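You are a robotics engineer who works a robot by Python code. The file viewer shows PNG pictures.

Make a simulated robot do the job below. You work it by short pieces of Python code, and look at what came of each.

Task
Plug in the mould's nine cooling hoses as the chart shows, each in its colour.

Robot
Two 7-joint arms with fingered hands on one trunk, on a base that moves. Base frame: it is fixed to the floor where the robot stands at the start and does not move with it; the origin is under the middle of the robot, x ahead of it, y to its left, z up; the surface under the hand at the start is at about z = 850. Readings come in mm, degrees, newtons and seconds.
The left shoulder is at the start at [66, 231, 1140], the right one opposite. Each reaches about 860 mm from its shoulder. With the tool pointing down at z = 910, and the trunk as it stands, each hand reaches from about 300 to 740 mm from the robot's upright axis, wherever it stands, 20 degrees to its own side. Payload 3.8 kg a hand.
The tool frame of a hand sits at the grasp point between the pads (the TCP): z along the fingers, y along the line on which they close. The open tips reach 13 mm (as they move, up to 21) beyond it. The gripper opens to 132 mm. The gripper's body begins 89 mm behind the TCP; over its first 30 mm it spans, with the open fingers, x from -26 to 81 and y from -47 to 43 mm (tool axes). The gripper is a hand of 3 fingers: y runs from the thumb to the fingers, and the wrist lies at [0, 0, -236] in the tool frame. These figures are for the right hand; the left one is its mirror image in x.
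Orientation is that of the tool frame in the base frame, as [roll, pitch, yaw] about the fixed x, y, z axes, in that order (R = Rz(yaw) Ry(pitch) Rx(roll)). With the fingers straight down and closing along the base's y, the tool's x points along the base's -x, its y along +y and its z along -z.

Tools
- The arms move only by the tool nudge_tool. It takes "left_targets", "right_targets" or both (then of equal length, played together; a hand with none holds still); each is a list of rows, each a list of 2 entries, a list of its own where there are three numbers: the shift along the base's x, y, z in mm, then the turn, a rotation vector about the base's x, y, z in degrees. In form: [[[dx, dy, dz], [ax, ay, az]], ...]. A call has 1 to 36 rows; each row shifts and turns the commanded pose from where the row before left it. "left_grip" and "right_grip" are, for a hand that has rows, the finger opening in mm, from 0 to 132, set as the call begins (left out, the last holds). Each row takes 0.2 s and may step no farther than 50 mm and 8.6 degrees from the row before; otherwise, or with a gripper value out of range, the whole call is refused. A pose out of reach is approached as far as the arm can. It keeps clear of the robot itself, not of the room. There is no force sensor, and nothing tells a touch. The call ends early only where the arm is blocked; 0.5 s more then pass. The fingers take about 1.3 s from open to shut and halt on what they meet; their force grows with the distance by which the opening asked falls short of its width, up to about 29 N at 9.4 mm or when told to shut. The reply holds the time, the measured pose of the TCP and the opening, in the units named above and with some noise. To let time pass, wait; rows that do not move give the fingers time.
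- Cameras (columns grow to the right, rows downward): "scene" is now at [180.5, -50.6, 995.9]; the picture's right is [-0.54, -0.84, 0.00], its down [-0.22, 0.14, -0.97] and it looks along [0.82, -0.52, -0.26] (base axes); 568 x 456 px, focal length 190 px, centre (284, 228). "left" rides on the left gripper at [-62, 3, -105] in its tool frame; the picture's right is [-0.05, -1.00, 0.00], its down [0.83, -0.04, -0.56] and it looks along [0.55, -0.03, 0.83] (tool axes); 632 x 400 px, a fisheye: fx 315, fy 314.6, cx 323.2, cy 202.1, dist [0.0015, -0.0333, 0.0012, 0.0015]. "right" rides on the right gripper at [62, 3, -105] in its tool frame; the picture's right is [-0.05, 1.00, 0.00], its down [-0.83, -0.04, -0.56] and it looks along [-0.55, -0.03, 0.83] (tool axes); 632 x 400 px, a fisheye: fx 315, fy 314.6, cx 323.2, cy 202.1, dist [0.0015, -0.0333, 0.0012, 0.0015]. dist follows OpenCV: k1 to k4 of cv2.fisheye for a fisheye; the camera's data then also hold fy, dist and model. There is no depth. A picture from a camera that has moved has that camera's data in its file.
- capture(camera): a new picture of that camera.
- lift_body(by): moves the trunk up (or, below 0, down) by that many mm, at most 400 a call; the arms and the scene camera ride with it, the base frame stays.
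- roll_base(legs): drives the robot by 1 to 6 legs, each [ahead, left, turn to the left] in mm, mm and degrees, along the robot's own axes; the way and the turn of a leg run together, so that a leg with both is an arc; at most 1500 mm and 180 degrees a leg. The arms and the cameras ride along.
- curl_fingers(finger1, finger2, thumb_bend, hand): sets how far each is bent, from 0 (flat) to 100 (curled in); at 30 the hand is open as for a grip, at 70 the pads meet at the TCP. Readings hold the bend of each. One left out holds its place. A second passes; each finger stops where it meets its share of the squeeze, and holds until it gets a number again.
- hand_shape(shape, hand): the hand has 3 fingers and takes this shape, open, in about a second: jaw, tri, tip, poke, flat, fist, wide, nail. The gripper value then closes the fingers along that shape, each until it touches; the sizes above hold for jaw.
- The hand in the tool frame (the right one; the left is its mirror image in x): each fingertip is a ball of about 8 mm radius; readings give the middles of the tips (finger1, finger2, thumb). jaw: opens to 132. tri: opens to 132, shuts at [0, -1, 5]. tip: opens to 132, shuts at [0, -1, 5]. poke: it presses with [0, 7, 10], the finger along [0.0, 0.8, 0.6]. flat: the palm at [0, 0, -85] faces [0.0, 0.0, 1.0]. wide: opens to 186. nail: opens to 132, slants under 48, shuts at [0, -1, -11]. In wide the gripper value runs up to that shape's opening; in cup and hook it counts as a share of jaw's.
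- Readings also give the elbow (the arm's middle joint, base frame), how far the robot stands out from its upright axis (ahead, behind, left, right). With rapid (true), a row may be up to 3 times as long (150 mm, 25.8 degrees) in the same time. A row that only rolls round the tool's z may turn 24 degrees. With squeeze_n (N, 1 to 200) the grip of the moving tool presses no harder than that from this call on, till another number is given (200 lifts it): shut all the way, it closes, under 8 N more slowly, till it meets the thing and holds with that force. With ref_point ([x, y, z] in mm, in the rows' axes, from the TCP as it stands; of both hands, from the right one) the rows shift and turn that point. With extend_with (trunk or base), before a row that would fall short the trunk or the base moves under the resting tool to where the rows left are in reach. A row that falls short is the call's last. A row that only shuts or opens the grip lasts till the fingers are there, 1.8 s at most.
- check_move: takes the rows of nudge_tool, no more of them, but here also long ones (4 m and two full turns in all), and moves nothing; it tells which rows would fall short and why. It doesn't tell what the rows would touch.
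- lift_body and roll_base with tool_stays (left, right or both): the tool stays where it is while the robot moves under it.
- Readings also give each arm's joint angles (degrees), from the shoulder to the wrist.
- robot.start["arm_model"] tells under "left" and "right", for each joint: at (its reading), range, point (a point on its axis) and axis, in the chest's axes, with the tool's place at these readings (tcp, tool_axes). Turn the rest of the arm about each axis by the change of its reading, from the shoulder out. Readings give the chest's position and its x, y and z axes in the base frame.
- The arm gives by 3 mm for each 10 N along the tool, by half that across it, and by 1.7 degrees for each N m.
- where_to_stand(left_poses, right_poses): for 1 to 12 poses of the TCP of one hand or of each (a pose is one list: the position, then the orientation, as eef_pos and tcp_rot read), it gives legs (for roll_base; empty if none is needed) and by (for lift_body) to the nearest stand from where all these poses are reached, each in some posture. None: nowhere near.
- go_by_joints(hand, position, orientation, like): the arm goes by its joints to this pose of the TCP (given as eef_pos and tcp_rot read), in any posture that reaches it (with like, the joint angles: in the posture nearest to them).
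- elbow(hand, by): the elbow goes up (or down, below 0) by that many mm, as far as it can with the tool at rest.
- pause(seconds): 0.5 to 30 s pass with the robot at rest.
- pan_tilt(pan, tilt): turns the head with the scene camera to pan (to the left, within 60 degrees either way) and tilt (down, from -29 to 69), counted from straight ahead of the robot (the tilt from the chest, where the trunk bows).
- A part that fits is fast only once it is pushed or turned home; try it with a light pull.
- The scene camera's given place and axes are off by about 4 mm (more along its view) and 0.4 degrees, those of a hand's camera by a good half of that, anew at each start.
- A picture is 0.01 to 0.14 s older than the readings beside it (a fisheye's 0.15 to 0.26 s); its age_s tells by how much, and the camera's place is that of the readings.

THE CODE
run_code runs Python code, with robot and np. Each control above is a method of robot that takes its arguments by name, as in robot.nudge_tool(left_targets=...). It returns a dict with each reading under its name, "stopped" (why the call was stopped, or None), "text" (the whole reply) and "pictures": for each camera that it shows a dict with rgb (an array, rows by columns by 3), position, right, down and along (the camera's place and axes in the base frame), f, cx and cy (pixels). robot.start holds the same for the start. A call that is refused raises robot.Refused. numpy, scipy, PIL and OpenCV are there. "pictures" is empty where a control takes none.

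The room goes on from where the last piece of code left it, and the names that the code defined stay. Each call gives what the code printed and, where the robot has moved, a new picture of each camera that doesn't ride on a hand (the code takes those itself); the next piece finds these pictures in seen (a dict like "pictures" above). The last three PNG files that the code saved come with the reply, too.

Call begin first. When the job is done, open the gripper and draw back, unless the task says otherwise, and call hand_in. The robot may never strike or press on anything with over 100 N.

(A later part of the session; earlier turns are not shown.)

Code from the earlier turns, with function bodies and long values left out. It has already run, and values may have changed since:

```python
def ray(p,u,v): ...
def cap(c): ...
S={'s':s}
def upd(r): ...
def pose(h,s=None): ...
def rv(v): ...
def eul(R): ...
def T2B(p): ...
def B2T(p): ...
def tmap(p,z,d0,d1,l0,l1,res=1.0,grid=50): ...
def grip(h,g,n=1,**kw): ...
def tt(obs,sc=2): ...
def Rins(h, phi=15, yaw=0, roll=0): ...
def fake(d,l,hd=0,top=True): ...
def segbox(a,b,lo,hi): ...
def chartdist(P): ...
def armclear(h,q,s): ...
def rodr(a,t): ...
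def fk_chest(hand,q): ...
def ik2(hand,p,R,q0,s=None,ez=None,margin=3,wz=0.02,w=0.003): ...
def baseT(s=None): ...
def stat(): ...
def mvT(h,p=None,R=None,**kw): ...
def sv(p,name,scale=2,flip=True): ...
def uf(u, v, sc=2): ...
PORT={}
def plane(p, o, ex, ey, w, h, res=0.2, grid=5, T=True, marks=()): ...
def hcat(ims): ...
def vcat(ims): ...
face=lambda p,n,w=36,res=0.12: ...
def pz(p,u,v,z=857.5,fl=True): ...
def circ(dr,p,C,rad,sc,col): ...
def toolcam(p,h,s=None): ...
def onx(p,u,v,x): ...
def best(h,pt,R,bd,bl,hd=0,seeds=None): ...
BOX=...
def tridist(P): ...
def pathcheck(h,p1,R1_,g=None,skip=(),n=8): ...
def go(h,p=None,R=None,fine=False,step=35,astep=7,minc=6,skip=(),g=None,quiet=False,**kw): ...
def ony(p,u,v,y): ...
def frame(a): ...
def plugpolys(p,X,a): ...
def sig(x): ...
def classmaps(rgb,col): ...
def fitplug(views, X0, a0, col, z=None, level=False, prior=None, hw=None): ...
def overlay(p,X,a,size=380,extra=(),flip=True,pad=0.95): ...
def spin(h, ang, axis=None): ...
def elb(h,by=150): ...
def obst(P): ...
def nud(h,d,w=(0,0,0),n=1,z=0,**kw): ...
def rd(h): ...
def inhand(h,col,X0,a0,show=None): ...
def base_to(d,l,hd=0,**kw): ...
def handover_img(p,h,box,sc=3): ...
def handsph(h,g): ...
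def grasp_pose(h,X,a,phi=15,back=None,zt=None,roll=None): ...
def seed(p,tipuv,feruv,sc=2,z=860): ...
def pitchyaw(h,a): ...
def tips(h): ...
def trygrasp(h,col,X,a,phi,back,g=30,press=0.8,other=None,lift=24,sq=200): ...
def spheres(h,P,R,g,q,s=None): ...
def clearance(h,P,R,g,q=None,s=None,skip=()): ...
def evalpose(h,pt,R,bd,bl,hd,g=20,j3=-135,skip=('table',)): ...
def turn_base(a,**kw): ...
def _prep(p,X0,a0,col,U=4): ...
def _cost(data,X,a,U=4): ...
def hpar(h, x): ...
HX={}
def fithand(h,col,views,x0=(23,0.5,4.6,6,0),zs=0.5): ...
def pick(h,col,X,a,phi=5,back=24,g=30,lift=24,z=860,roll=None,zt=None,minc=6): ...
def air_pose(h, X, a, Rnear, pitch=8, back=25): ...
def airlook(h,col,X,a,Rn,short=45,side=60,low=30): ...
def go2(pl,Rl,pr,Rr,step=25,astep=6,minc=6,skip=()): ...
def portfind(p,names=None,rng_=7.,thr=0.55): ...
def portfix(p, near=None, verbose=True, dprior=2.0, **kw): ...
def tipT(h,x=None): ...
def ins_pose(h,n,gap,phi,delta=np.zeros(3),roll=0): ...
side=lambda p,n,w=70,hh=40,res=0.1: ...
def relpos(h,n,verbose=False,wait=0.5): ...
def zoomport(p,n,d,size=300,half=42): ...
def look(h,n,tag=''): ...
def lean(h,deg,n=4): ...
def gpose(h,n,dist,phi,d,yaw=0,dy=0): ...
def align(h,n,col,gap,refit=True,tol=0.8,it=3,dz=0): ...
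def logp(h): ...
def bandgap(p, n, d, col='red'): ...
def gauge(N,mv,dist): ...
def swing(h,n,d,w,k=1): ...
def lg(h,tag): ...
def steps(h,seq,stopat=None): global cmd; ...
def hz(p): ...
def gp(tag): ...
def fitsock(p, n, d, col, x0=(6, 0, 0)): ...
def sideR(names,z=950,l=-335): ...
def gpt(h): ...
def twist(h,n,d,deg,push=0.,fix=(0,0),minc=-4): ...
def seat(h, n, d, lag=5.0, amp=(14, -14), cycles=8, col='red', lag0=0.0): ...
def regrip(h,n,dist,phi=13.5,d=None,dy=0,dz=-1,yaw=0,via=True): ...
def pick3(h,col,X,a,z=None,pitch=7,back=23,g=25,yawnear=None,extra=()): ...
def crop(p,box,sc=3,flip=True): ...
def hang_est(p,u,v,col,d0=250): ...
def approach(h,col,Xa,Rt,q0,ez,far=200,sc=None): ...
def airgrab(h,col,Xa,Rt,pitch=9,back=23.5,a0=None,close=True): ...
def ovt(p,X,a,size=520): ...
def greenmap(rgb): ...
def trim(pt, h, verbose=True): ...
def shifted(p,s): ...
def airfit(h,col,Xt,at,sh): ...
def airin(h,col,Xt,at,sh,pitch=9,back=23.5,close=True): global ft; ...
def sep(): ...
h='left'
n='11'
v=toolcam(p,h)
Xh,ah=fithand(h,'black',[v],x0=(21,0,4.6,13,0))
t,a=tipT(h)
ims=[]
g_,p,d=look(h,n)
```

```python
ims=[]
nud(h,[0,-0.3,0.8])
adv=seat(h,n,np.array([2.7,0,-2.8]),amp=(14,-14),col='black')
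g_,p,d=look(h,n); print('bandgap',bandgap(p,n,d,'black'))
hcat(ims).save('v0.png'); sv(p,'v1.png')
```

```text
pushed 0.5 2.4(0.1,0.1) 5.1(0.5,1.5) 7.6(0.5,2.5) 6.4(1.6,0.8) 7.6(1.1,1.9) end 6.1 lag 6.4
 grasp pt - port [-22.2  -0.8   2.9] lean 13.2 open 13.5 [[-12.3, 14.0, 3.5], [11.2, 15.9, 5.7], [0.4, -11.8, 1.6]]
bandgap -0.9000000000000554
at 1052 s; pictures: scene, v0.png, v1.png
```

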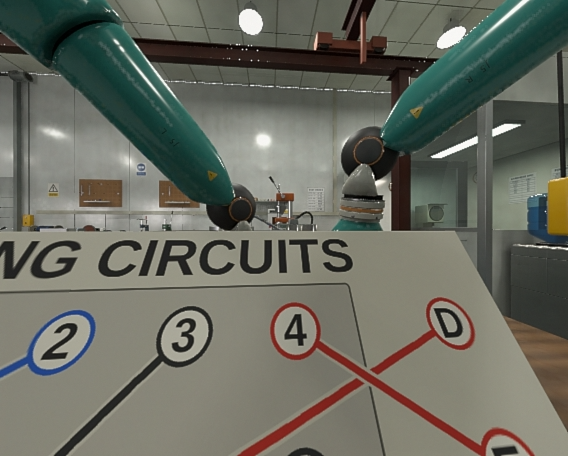

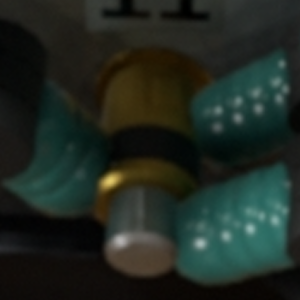

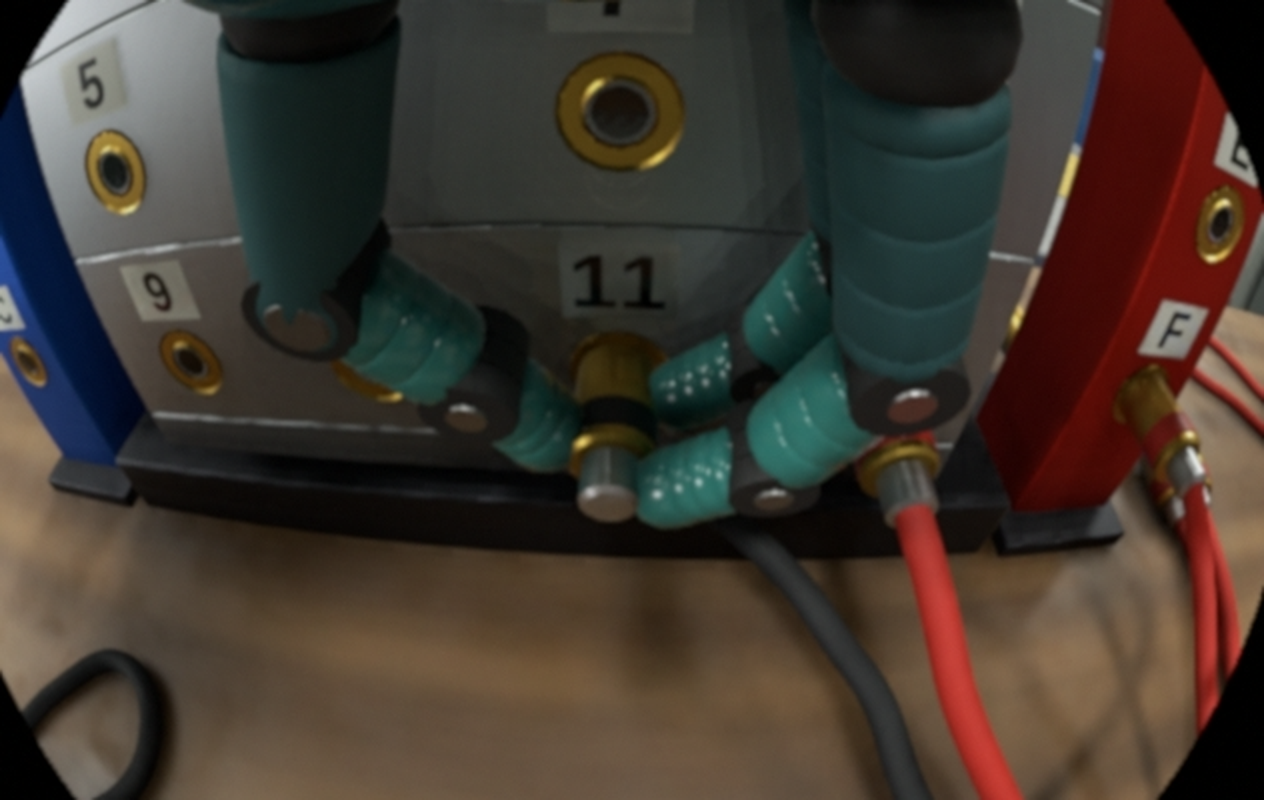

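```python
def pulltest(h,n,col,amt=2.5):
    g0=gpt(h); nud(h,[-amt,0,0],n=2,z=2); g1=gpt(h); e,p,d=relpos(h,n,wait=0.5); print('pull: moved %.1f of %.1f'%(g0[0]-g1[0],amt),'bandgap %.1f'%bandgap(p,n,d,col)); ims.append(zoomport(p,n,d,half=48)); nud(h,[amt-0.7,0,0],n=1)
def release(h,n,col,back=(-22,0,22)):
    grip(h,28,n=3); nud(h,list(back),n=4); e,p,d=relpos(h,n); print('released: bandgap %.1f'%bandgap(p,n,d,col)); ims.append(zoomport(p,n,d,half=48)); return p
ims=[]
pulltest(h,n,'black'); p=release(h,n,'black')
hcat(ims).save('v0.png'); sv(p,'v1.png'); sv(cap('right'),'v2.png')
```

```text
pull: moved 0.1 of 2.5 bandgap -0.7
released: bandgap -0.3
at 1058 s; pictures: scene, v0.png, v1.png, v2.png
```

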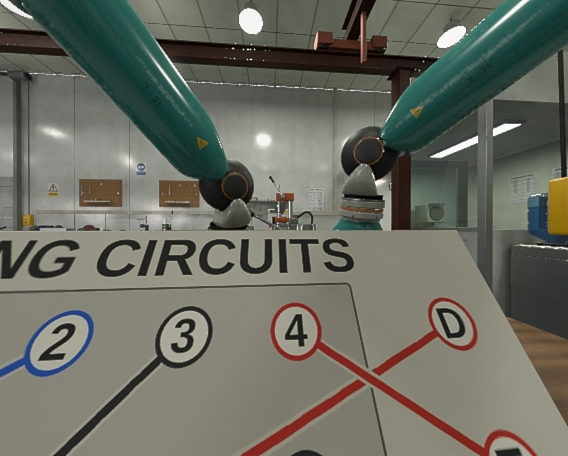

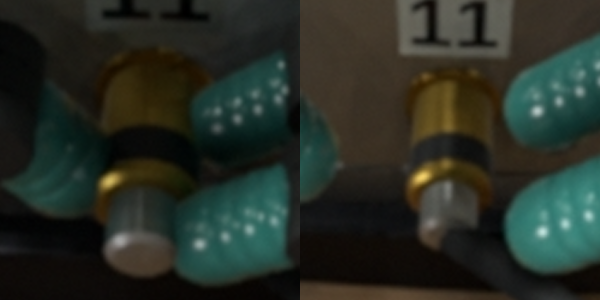

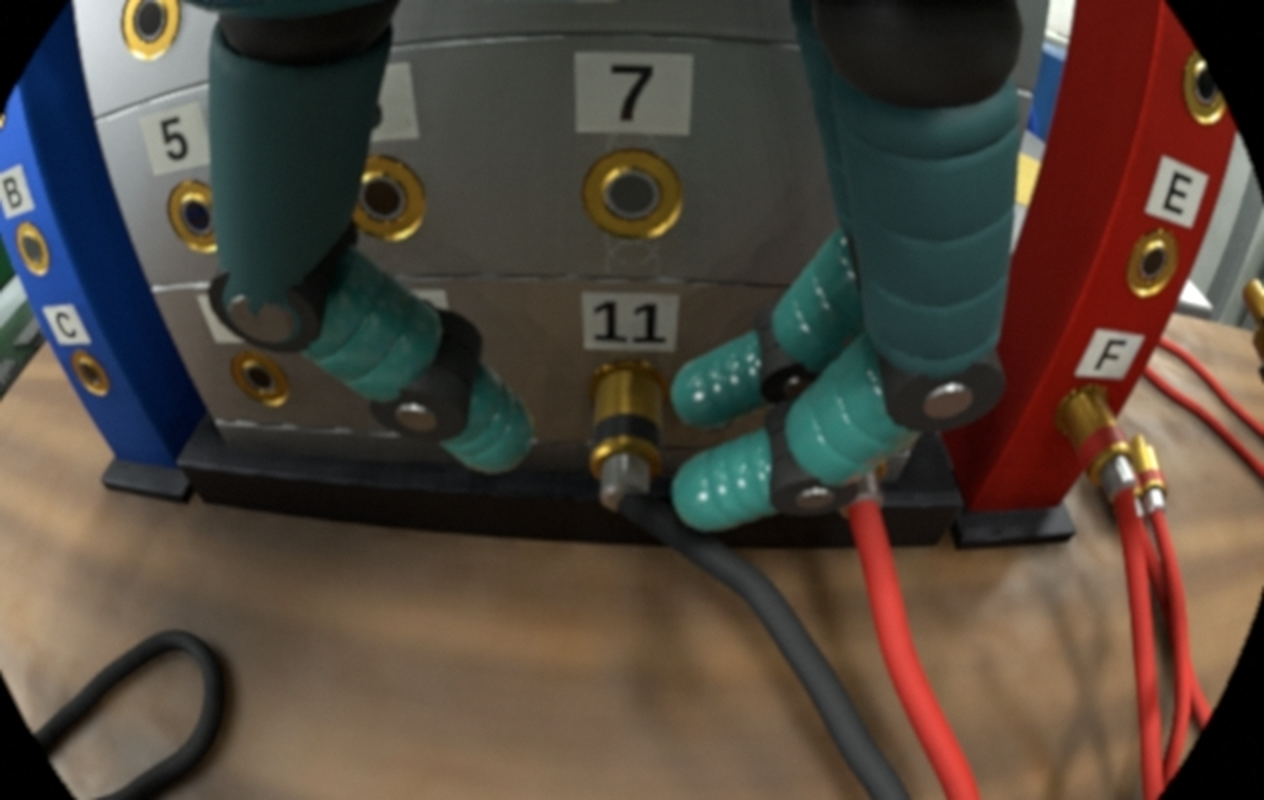

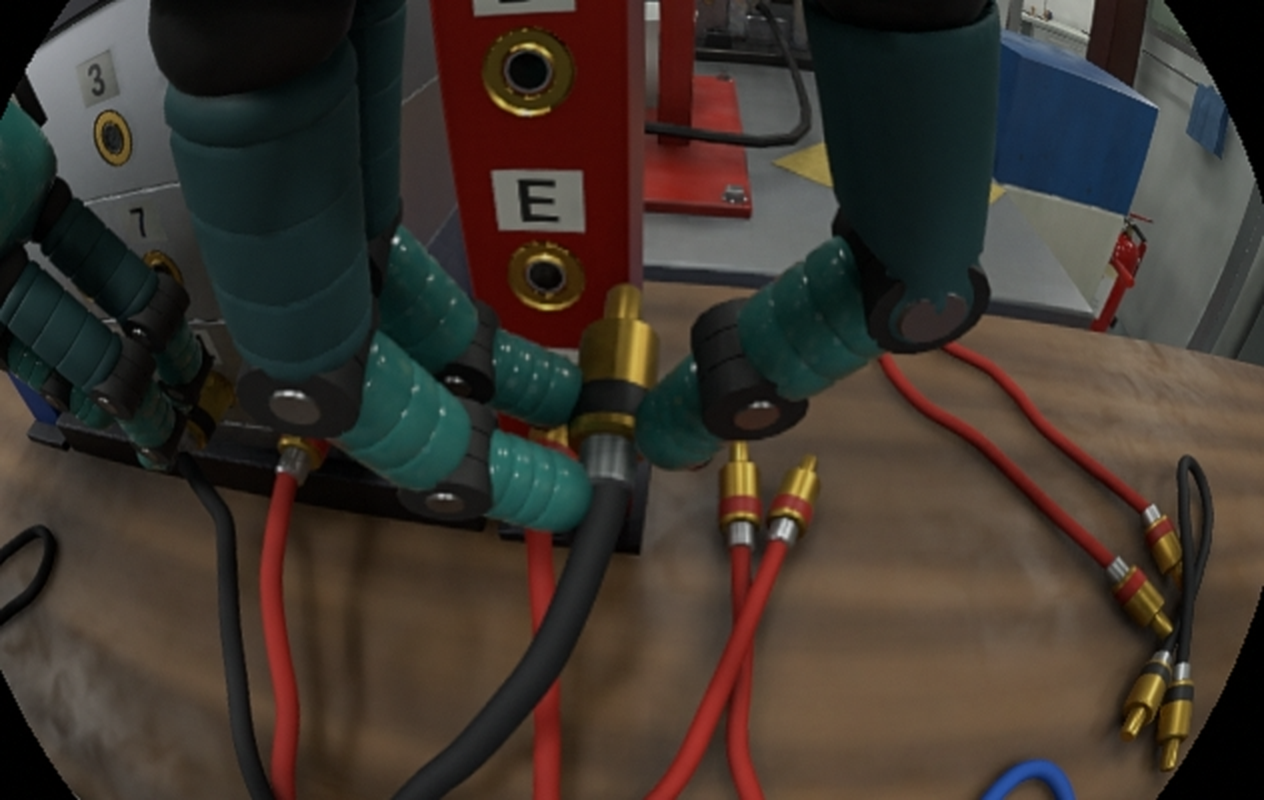

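```python
go('left',[635,-70,1000],step=20,quiet=True)
go('left',[635,90,1130],Rins('left',15,0),step=25)
h='right'; n='8'
upd(robot.pause(seconds=0.5)); v=toolcam(cap(h),h); Xh,ah=fithand(h,'black',[v],x0=HX[h])
P,R=ins_pose(h,n,17,7); print(P)
for bl in [-131,-90,-50]: print(bl,evalpose(h,P+[25,0,0],R,136,bl,0))
overlay(v,Xh,ah,400).save('v0.png')
```

```text
left T [ 635.6   88.4 1128.9] err [ 0.6 -1.6 -1.1] ang 0.1 q [ 141   64 -126  100  -60   63  135] open 29.2 clr (38.7, 'top', 'tip') path 26.3
right in hand: back 25.2 y 1.7 z 5.2 pitch 0.9 yaw -8.9 f -11.4
[ 644.6 -142.8  976.9]
-131 (114, [129, 23, -131, 75, -39, 50, 129])
-90 (116, [129, 28, -133, 80, -41, 48, 127])
-50 (116, [129, 34, -134, 84, -43, 47, 125])
at 1061 s; pictures: scene, v0.png
```

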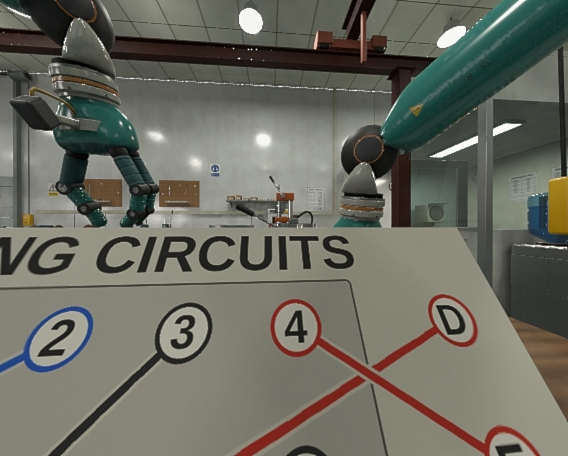

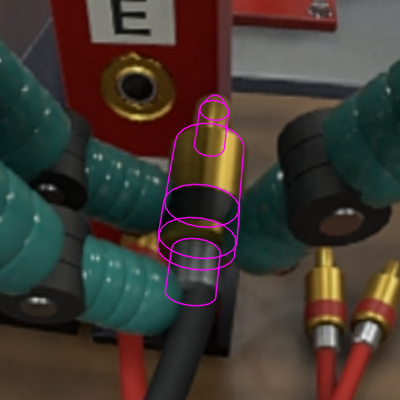

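```python
elb('right')
go(h,[632,-170,1000],Rins(h,8,4),step=15)
upd(robot.pause(seconds=0.7)); p=cap(h); v=toolcam(p,h); Xh,ah=fithand(h,'black',[v],x0=(25.1,1.4,4.9,6.4,-3.5))
overlay(v,Xh,ah,400).save('v0.png'); sv(p,'v1.png')
```

```text
right elbow [ 405.2 -398.6 1417.9] q [ 137   39 -144  101  -46   33  128] None
right T [ 629.7 -167.9  997.8] err [-2.3  2.1 -2.2] ang 0.3 q [ 134   31 -130   90  -46   47  142] open 12.7 clr (31.1, 'chart', 'cam') path 30.1
right in hand: back 26.5 y -0.1 z 5.1 pitch 1.2 yaw -8.9 f -12.5
at 1065 s; pictures: scene, v0.png, v1.png
```

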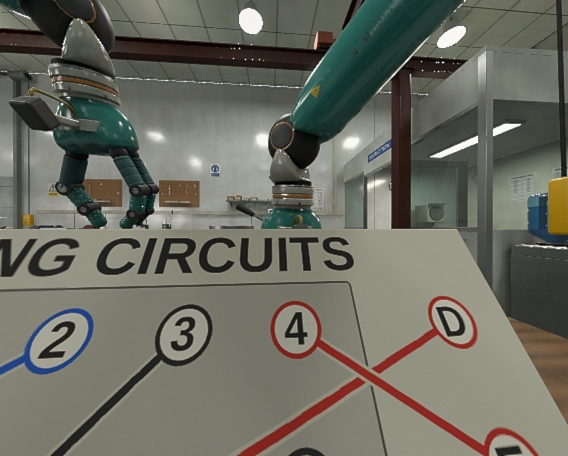

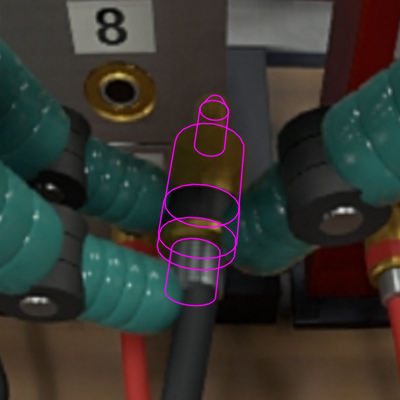

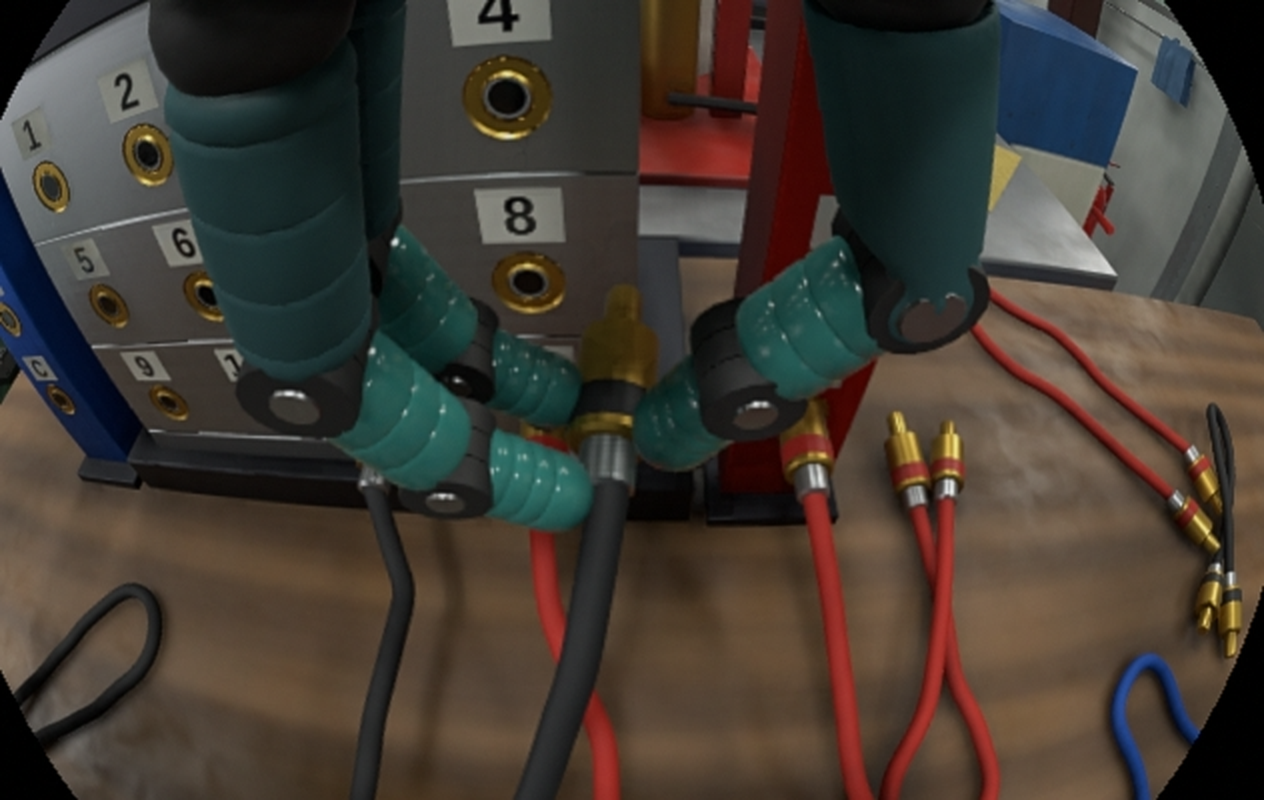

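```python
c=[(25.1,1.4,4.9,6.4,-3.5),(26.5,-0.5,4.8,6,-5),(27.5,-0.8,4.6,9,-5)]
hcat([overlay(v,*hpar(h,np.array(x)),420,pad=0.7) for x in c]).save('v0.png'); print(S['s']['right_fingertips'])
```

```text
[[11.9, 11.0, 5.1], [-12.1, 12.1, 4.3], [-0.3, -13.0, 2.4]]
at 1065 s; pictures: v0.png
```

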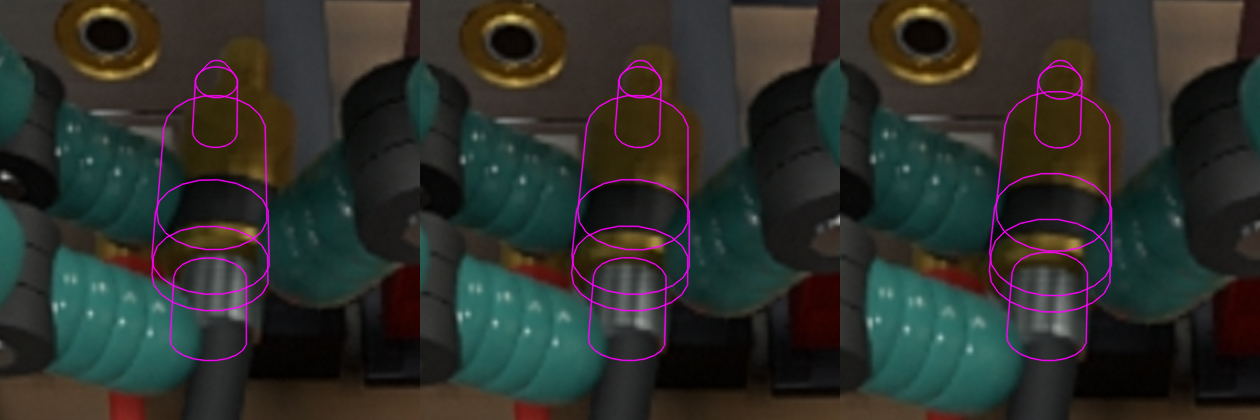

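```python
def align(h,n,col,gap,refit=True,tol=0.8,it=4,dz=0,gain=0.7):
    for i in range(it+1):
        upd(robot.pause(seconds=0.5)); p=cap(h); d,o=portfix(p,n,verbose=False)
        if refit and gap>=14 and i==0: fithand(h,col,[toolcam(p,h)],x0=HX[h])
        t,a=tipT(h); e=t-(PORT[n]+d)-[-gap,0,dz]; print(' gap',gap,'err',e,'axis',a*100,'d',d,len(o))
        if (np.abs(e[1:]).max()<tol and abs(e[0])<2.5) or i==it: break
        mv=-e*np.where(np.abs(e)>3,1,gain); nud(h,mv,n=max(1,int(np.linalg.norm(e)/4)))
    return p,d
HX[h]=np.array([26.5,-0.4,5.0,2,-8.3])
P,R=ins_pose(h,n,19,4); go(h,P,R,fine=True,step=10)
upd(robot.pause(seconds=0.5)); p=cap(h); v=toolcam(p,h); Xh,ah=fithand(h,'black',[v],x0=HX[h]); ims=[overlay(v,Xh,ah,400,pad=0.8)]
p,d=align(h,n,'black',17,refit=False); ims.append(zoomport(p,n,d,400))
hcat(ims).save('v0.png')
```

```text
right T [ 641.7 -141.1  981.2] err [ 0.5 -0.4  1.6] ang 0.1 q [ 128   26 -126   79  -44   54  134] open 0.1 clr (16.1, 'top', 'box') path 16.9
right in hand: back 17.6 y 0.1 z 4.5 pitch 13.7 yaw 7.6 f -0.4
 gap 17 err [-12.9   8.6  -4.8] axis [ 94.8  27.2 -16.7] d [0.8 0.1 0.3] 7
 gap 17 err [-1.1 -1.3  0.5] axis [ 94.8  27.2 -16.7] d [ 0.7 -0.3  0.3] 8
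 gap 17 err [ 2.1 -0.7  1.6] axis [ 94.8  27.2 -16.7] d [ 0.3 -0.4 -1.7] 8
 gap 17 err [-0.6 -0.2 -1.4] axis [ 94.8  27.2 -16.7] d [ 1.  -0.1  0.4] 8
 gap 17 err [-0.7 -0.3 -1.3] axis [ 94.8  27.2 -16.7] d [ 1.1 -0.1  0.2] 8
at 1076 s; pictures: scene, v0.png
```

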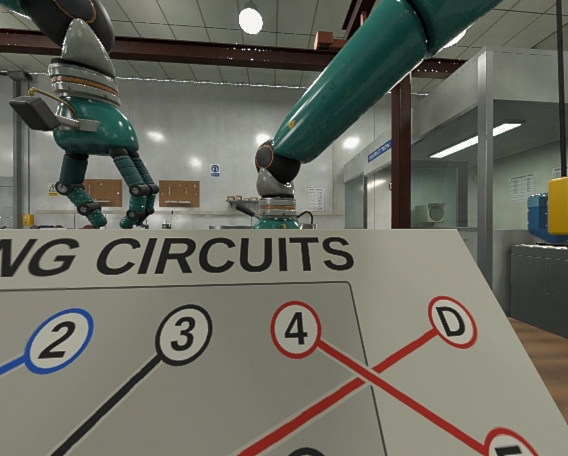

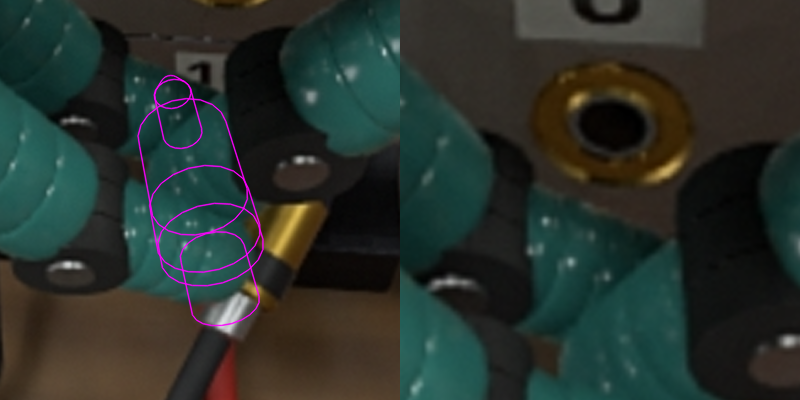

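```python
go(h,[635,-150,1000],Rins(h,8,0),g=90,step=15)
upd(robot.pause(seconds=0.8)); p=cap(h); sv(p,'v0.png')
```

```text
right T [ 634.7 -150.2 1000.7] err [-0.3 -0.2  0.7] ang 0.2 q [ 134   28 -130   86  -44   49  146] open 83.2 clr (30.9, 'top', 'box') path 7.1
at 1077 s; pictures: scene, v0.png
```

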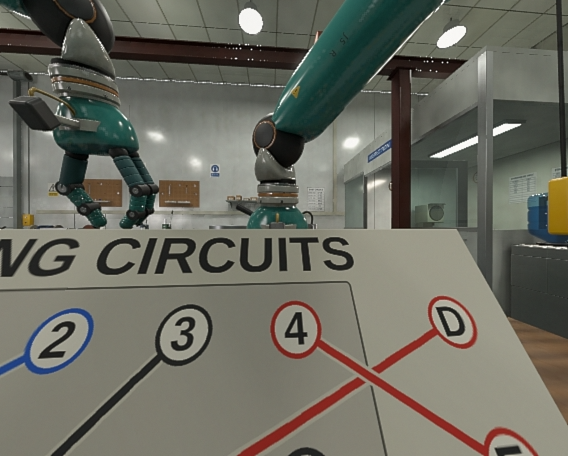

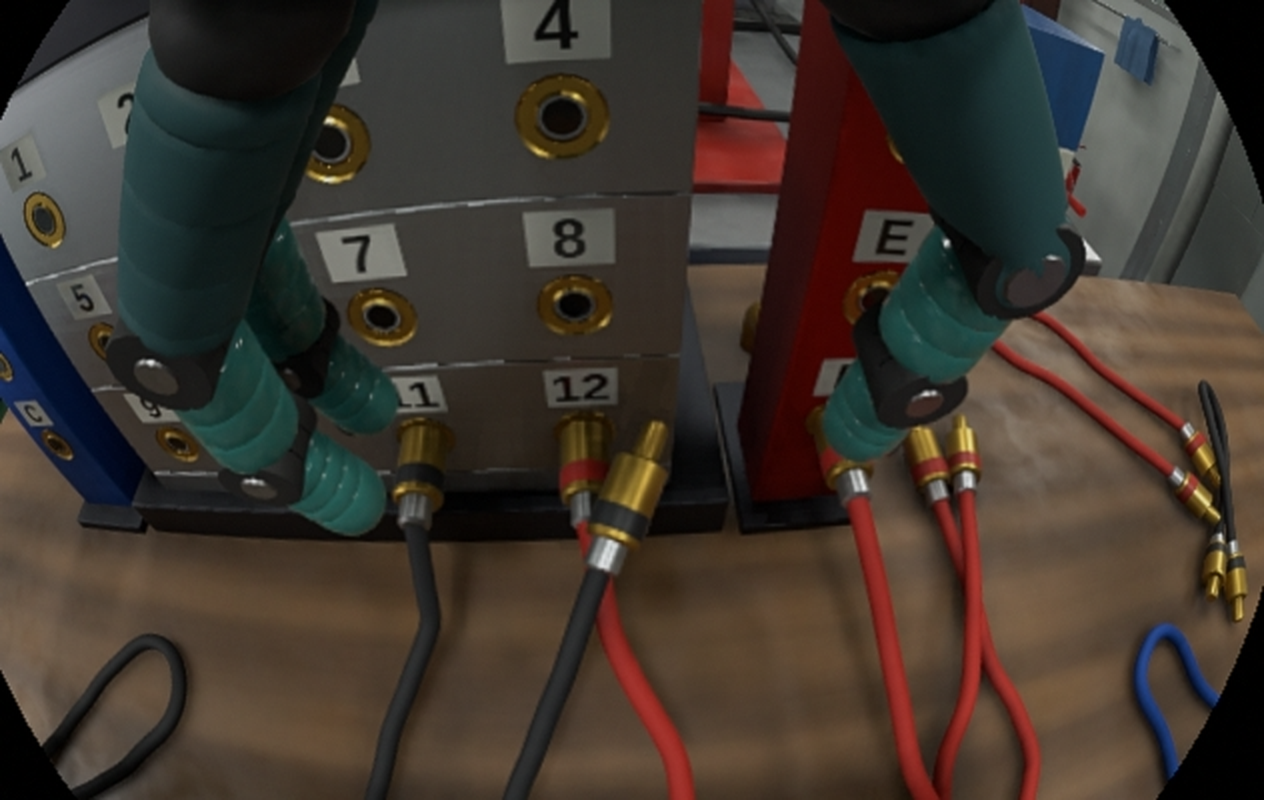

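```python
pA=p
go(h,[635,-215,990],Rins(h,8,25),g=60,step=15)
upd(robot.pause(seconds=0.8)); pB=cap(h); sv(pB,'v1.png')
t=np.array(pA['position'])+ray(pA,*uf(657,425,2))*190; f=np.array(pA['position'])+ray(pA,*uf(605,555,2))*185
a=(t-f)/np.linalg.norm(t-f); X,a,fc=fitplug([pA],t-15*a,a,'black'); print(B2T(X),B2T(a)*100,fc)
X,a,fc=fitplug([pA,pB],X,a,'black'); print(B2T(X),B2T(a)*100,fc)
hcat([overlay(pA,X,a),overlay(pB,X,a)]).save('v0.png')
```

```text
right T [ 636.3 -214.2  991.3] err [1.3 0.8 1.3] ang 0.3 q [ 130   41 -128   94  -53   47  120] open 57.6 clr (31.9, 'top', 'box') path 30.7
[ 676.8 -159.5  932.3] [ 82.2 -41.   39.6] -11.477278006159583
[ 677.4 -159.8  930.7] [ 82.  -42.1  38.7] -24.815819899411913
at 1080 s; pictures: scene, v1.png, v0.png
```

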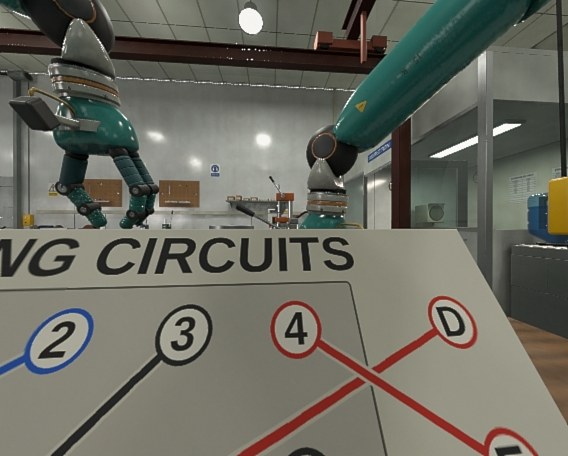

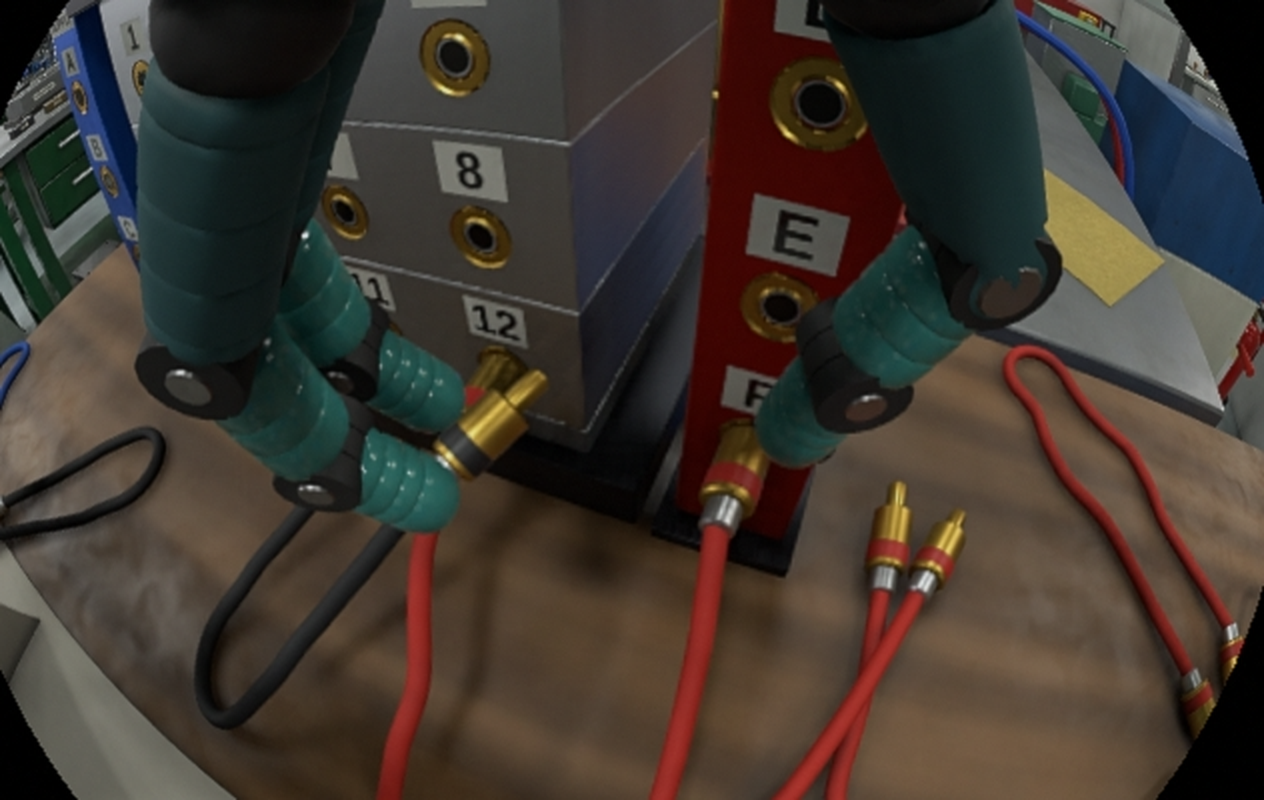

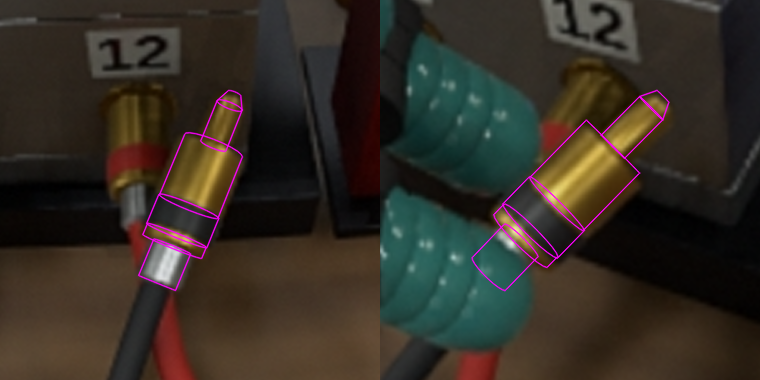

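```python
PLUGGED=['12','F','11']
def obst(P):
    out={}
    for k,(lo,hi) in BOX.items(): out[k]=np.linalg.norm(np.maximum(np.maximum(np.array(lo)-P,P-np.array(hi)),0),axis=1)
    out['chart']=chartdist(P)-2
    td=tridist(P); out['rib']=np.hypot(td,np.maximum(np.minimum(np.abs(P[:,1]-8),np.abs(P[:,1]+262))-8,0))
    for n_ in PLUGGED:
        r_=np.linalg.norm(P[:,1:]-PORT[n_][1:],axis=1)
        out['plug'+n_]=np.minimum(np.hypot(np.maximum(674-P[:,0],0),r_-8),np.hypot(np.maximum(664-P[:,0],0),r_-5))
    return out
aT=B2T(a); yaw=np.degrees(np.arctan2(aT[1],aT[0])); up=np.degrees(np.arcsin(aT[2])); res=[]
for hh in ['right','left']:
  for back in [16,19,22]:
    for pitch in [-4,0,4,8]:
        for roll in [-30,-20,-10,0,10,20]:
            R0=Rins(hh,up+pitch,yaw); R=rv(a*roll)@R0; Xt,at=hpar(hh,[back,0,4.6,pitch,0]); P=X-R@Xt
            nm,C,rad=spheres(hh,P,R,22,None,None) if False else (None,None,None)
            q,e,an=ik2(hh,P,R,np.array(S['s'][hh+'_joint angles']),ez=1400,wz=0.01)
            if e>1 or an>0.5: continue
            c=clearance(hh,P,R,22,q,{k:S['s'][k] for k in ['chest position','chest axes']})
            cp=[x for x in c if x[1]=='plug12'][0]; co=[x for x in c if x[1]!='plug12'][0]
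            res.append((min(cp[0],co[0]-8),hh,back,pitch,roll,cp,co))
for r_ in sorted(res,reverse=True)[:25]: print(r_)
```

```text
(1.7, 'left', 22, -4, 20, (1.7, 'plug12', 'tip'), (15.0, 'chart', 'fore'))
(1.7, 'left', 19, -4, 20, (1.7, 'plug12', 'tip'), (17.4, 'chart', 'fore'))
(0.8, 'left', 16, -4, 20, (0.8, 'plug12', 'tip'), (19.8, 'chart', 'fore'))
(-0.6, 'left', 22, 0, 10, (-0.6, 'plug12', 'tip'), (18.2, 'chart', 'wrist'))
(-0.6, 'left', 22, -4, 10, (-0.6, 'plug12', 'tip'), (26.6, 'mould', 'dj'))
(-1.1, 'left', 19, 0, 10, (-1.1, 'plug12', 'tip'), (20.9, 'chart', 'wrist'))
(-1.2, 'left', 19, -4, 10, (-1.2, 'plug12', 'tip'), (24.1, 'mould', 'dj'))
(-1.7999999999999998, 'left', 16, 0, 20, (0.8, 'plug12', 'tip'), (6.2, 'chart', 'wrist'))
(-2.2, 'left', 19, 4, 10, (-1.1, 'plug12', 'tip'), (5.8, 'chart', 'wrist'))
(-2.2, 'left', 16, 4, 10, (-2.2, 'plug12', 'tip'), (8.5, 'chart', 'wrist'))
(-2.3, 'left', 16, 0, 10, (-2.3, 'plug12', 'tip'), (22.6, 'mould', 'tip'))
(-2.3, 'left', 16, -4, 10, (-2.3, 'plug12', 'tip'), (21.6, 'mould', 'dj'))
(-2.9, 'left', 22, 4, 0, (-2.9, 'plug12', 'tip'), (20.8, 'chart', 'fore'))
(-3.0, 'left', 22, 8, 0, (-3.0, 'plug12', 'tip'), (5.9, 'chart', 'wrist'))
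(-3.0, 'left', 22, 0, 0, (-3.0, 'plug12', 'tip'), (24.0, 'mould', 'dj'))
(-3.0, 'left', 22, -4, 0, (-3.0, 'plug12', 'tip'), (22.8, 'mould', 'dj'))
(-3.7, 'left', 19, 8, 0, (-3.7, 'plug12', 'tip'), (8.6, 'chart', 'wrist'))
(-3.7, 'left', 19, 4, 0, (-3.7, 'plug12', 'tip'), (22.7, 'mould', 'dj'))
(-3.8, 'left', 19, 0, 0, (-3.8, 'plug12', 'tip'), (21.5, 'mould', 'dj'))
(-3.8, 'left', 19, -4, 0, (-3.8, 'plug12', 'tip'), (20.4, 'mould', 'dj'))
(-4.3, 'left', 16, 8, -30, (-4.3, 'plug12', 'tip'), (7.2, 'plug11', 'mj'))
(-4.3, 'left', 16, 4, -30, (-4.3, 'plug12', 'tip'), (7.3, 'mould', 'mj'))
(-4.5, 'left', 19, 0, 20, (1.7, 'plug12', 'tip'), (3.5, 'chart', 'wrist'))
(-5.0, 'left', 22, 4, 10, (-0.6, 'plug12', 'tip'), (3.0, 'chart', 'wrist'))
(-5.3, 'left', 22, 8, -10, (-5.3, 'plug12', 'tip'), (20.0, 'plug11', 'dj'))
at 1080 s; pictures: none, as the robot has not moved
```

```python
pr=sideR(['12'],z=955,l=-320)
X,a,fc=fitplug([pA,pB,pr],X,a,'black'); print(B2T(X),B2T(a)*100,fc)
h='left'; aT=B2T(a); yaw=np.degrees(np.arctan2(aT[1],aT[0])); up=np.degrees(np.arcsin(aT[2]))
R=rv(a*4)@Rins(h,up+4,yaw); Xt,at=hpar(h,[22,0,4.6,4,0]); P=X-R@Xt; print(B2T(P))
for bl in [-131,-180,-230]: print(bl,evalpose(h,B2T(P),R,136,bl,0))
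overlay(pr,X,a).save('v0.png'); sv(pr,'v1.png')
```

```text
[ 677.6 -159.6  928.1] [ 87.  -41.2  27.1] -30.008577344411044
[ 657.  -150.2  926.4]
-131 (38, [129, 19, -133, 89, -66, 30, 144])
-180 (39, [129, 26, -135, 95, -72, 27, 145])
-230 (39, [128, 34, -136, 100, -78, 27, 145])
at 1084 s; pictures: scene, v0.png, v1.png
```

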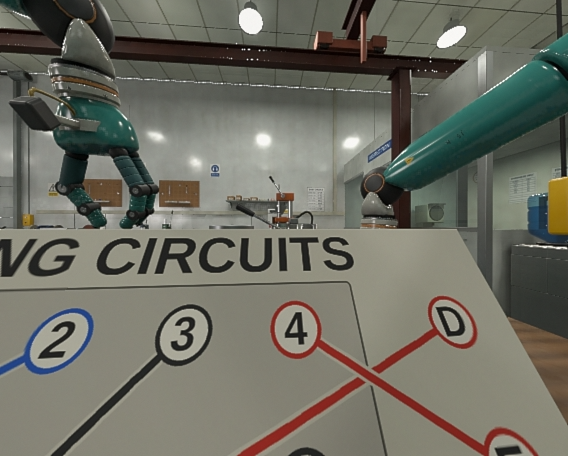

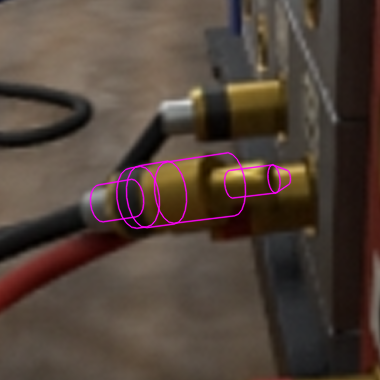

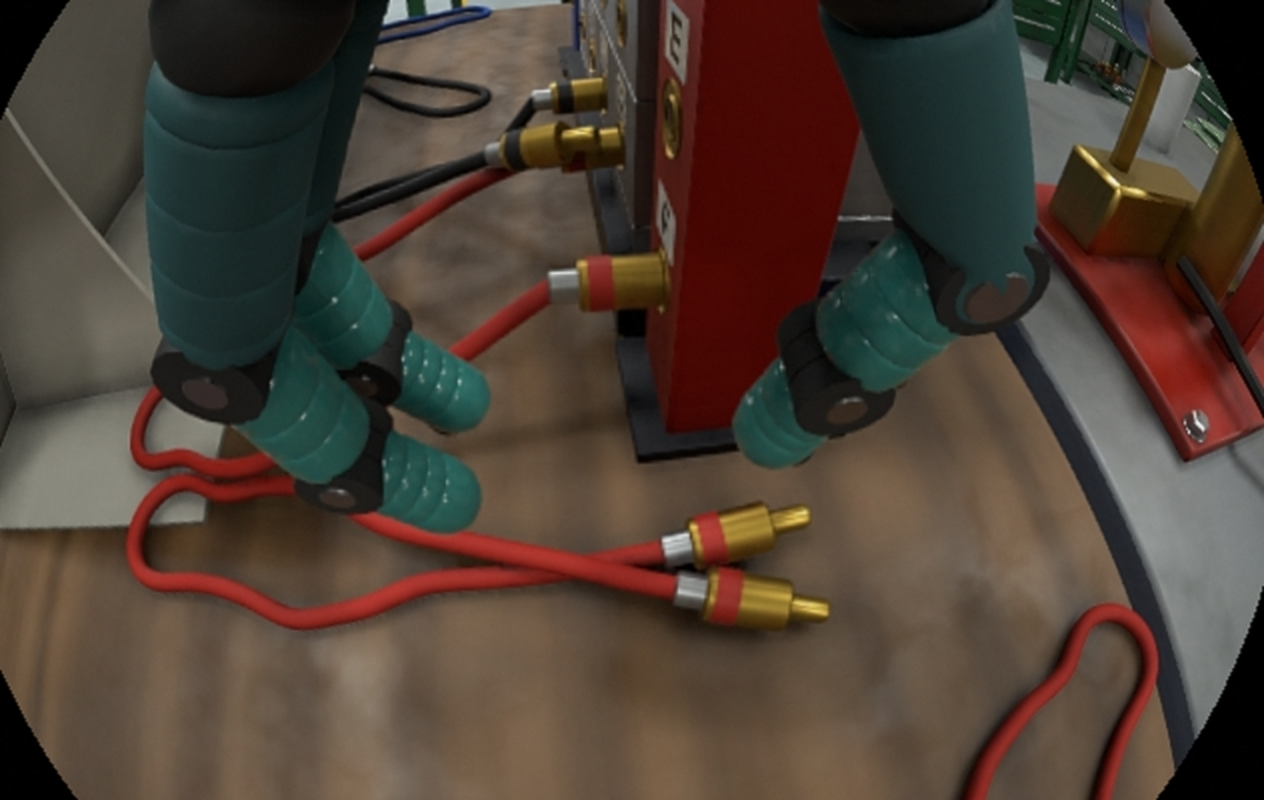

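```python
go('right',[640,-310,925],Rins('right',25,75),step=15)
upd(robot.pause(seconds=0.8)); pr2=cap('right'); sv(pr2,'v1.png')
X2,a2,fc=fitplug([pA,pB,pr2],X+T2B([-4,0,5]),T2B([.82,-.42,.387]),'black'); print(B2T(X2),B2T(a2)*100,fc)
hcat([overlay(q_,X2,a2,320) for q_ in [pA,pB,pr,pr2]]).save('v0.png')
```

```text
right T [ 640.  -308.8  923.5] err [-0.   1.2 -1.5] ang 0.5 q [ 103   66 -112   96  -55   40   46] open 49.8 clr (54.0, 'table', 'tip') path 43.3
[ 677.2 -159.6  928.9] [ 86.9 -41.6  26.8] -32.714186090662665
at 1085 s; pictures: scene, v1.png, v0.png
```

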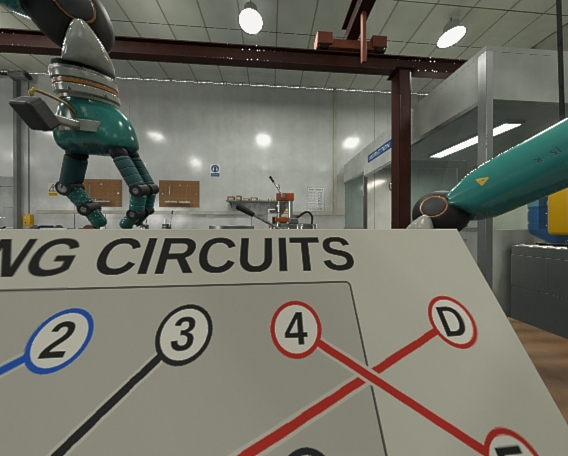

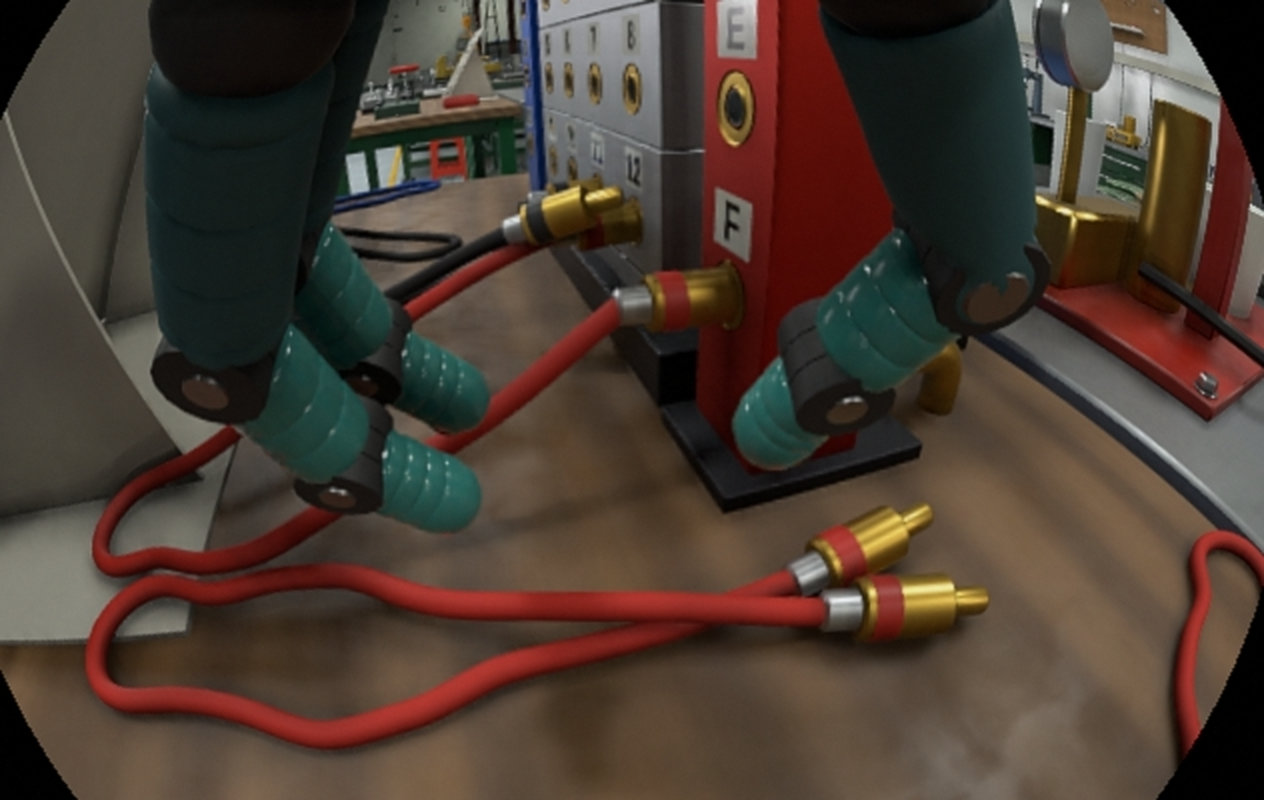

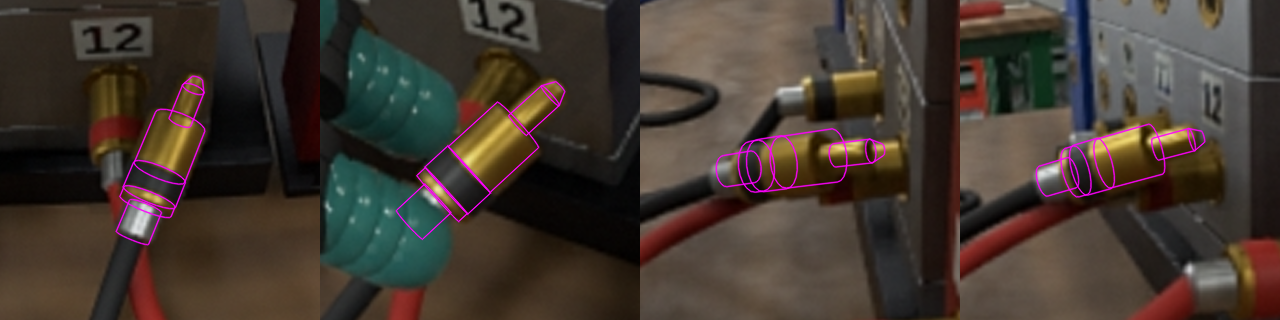

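```python
X=X2+T2B([-0.7,0,0]); a=a2
aT=B2T(a); yaw=np.degrees(np.arctan2(aT[1],aT[0])); up=np.degrees(np.arcsin(aT[2])); res=[]
hh='left'
for back in [21,23]:
    for pitch in [2,5,8]:
        for roll in [10,15,20,25,30]:
            R0=Rins(hh,up+pitch,yaw); R=rv(a*roll)@R0; Xt,at=hpar(hh,[back,0,4.6,pitch,0]); P=X-R@Xt
            q,e,an=ik2(hh,P,R,np.array(S['s'][hh+'_joint angles']),ez=1400,wz=0.01)
            if e>1 or an>0.5: continue
            c=clearance(hh,P,R,16,q,{k:S['s'][k] for k in ['chest position','chest axes']})
            cp=[x for x in c if x[1]=='plug12'][0]; co=[x for x in c if x[1]!='plug12'][0]
            res.append((min(cp[0],co[0]-10),hh,back,pitch,roll,cp,co,np.round(q)))
for r_ in sorted(res,key=lambda r:-r[0])[:14]: print(r_)
```

```text
(0.9, 'left', 23, 2, 20, (0.9, 'plug12', 'tip'), (16.6, 'chart', 'fore'), array([ 133.,    6., -136.,   82.,  -63.,   41.,  149.]))
(0.8, 'left', 21, 2, 20, (0.8, 'plug12', 'tip'), (18.2, 'chart', 'fore'), array([ 133.,    6., -136.,   82.,  -64.,   42.,  149.]))
(-0.3, 'left', 21, 2, 15, (-0.3, 'plug12', 'tip'), (27.1, 'chart', 'fore'), array([ 134.,    8., -139.,   83.,  -57.,   35.,  143.]))
(-0.3, 'left', 23, 2, 15, (-0.3, 'plug12', 'tip'), (25.7, 'chart', 'fore'), array([ 134.,    8., -138.,   84.,  -59.,   36.,  145.]))
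(-0.3, 'left', 23, 5, 15, (-0.3, 'plug12', 'tip'), (15.1, 'chart', 'wrist'), array([ 136.,    7., -141.,   87.,  -61.,   30.,  150.]))
(-0.4, 'left', 21, 5, 15, (-0.4, 'plug12', 'tip'), (16.9, 'chart', 'wrist'), array([ 135.,    9., -138.,   87.,  -65.,   33.,  151.]))
(-1.4, 'left', 23, 2, 10, (-1.4, 'plug12', 'tip'), (30.1, 'mould', 'dj'), array([ 133.,   11., -138.,   85.,  -55.,   32.,  139.]))
(-1.4, 'left', 23, 5, 10, (-1.4, 'plug12', 'tip'), (24.0, 'chart', 'wrist'), array([ 134.,   12., -138.,   89.,  -63.,   28.,  147.]))
(-1.4, 'left', 23, 8, 10, (-1.4, 'plug12', 'tip'), (12.5, 'chart', 'wrist'), array([ 134.,   13., -137.,   92.,  -75.,   27.,  158.]))
(-1.5, 'left', 21, 2, 10, (-1.5, 'plug12', 'tip'), (28.4, 'mould', 'dj'), array([ 133.,   12., -138.,   85.,  -55.,   32.,  139.]))
(-1.5, 'left', 21, 5, 10, (-1.5, 'plug12', 'tip'), (25.8, 'chart', 'wrist'), array([ 135.,   11., -140.,   88.,  -60.,   27.,  145.]))
(-1.5, 'left', 21, 8, 10, (-1.5, 'plug12', 'tip'), (14.3, 'chart', 'wrist'), array([ 133.,   14., -137.,   91.,  -75.,   28.,  158.]))
(-1.8000000000000007, 'left', 21, 2, 25, (1.9, 'plug12', 'tip'), (8.2, 'chart', 'fore'), array([ 134.,    2., -137.,   79.,  -63.,   45.,  151.]))
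(-1.9000000000000004, 'left', 21, 5, 20, (0.8, 'plug12', 'tip'), (8.1, 'chart', 'wrist'), array([ 134.,    6., -137.,   85.,  -69.,   38.,  155.]))
at 1085 s; pictures: none, as the robot has not moved
```

```python
h='left'
go('right',[645,-335,935],Rins('right',25,78),step=15,quiet=True)
R=rv(a*15)@Rins(h,up+4,yaw); Xt,at=hpar(h,[22,0.3,5.0,4,0]); P=X-R@Xt
go(h,[640,-130,1060],Rins(h,14,-10),g=26,step=25); elb(h)
go(h,B2T(P-60*R[:,2])+[5,0,0],R,step=15)
go(h,B2T(P-25*R[:,2]),R,step=10,fine=True)
upd(robot.pause(seconds=0.5)); pl=cap('left'); pr3=cap('right')
P_,R_=pose(h); v=toolcam(pl,h); Xl,al,fc=fitplug([pl],X,a,'black'); print(B2T(Xl),B2T(al)*100, 'diff in tool',R_.T@(Xl-X))
hcat([overlay(pl,X,a,450,pad=1.3),overlay(pr3,X,a,450,pad=1.3,extra=list(tips(h) if False else P_+np.array(S['s'][h+'_fingertips'])@R_.T))]).save('v0.png')
```

```text
left T [ 643.  -127.9 1057.9] err [ 3.   2.1 -2.1] ang 0.3 q [ 132   34 -116   87  -58   56  144] open 27.1 clr (38.5, 'top', 'dj') path 36.9
left elbow [ 362.6   11.8 1443. ] q [ 151   18 -146   87  -14   41  117] None
left T [ 636.3 -155.7  980. ] err [ 0.1  0.5 -2.2] ang 0.3 q [ 144    7 -141   90  -47   32  139] open 27.1 clr (34.6, 'chart', 'cam') path 22.3
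left T [ 644.8 -154.6  949.2] err [-0.5 -1.6 -1.2] ang 0.4 q [ 141    5 -143   88  -48   28  141] open 27.1 clr (22.1, 'chart', 'wrist') path 24.4
[ 690.7 -160.7  923.3] [ 81.4 -42.8  39.2] diff in tool [10.5 -2.7 10.8]
at 1097 s; pictures: scene, v0.png
```

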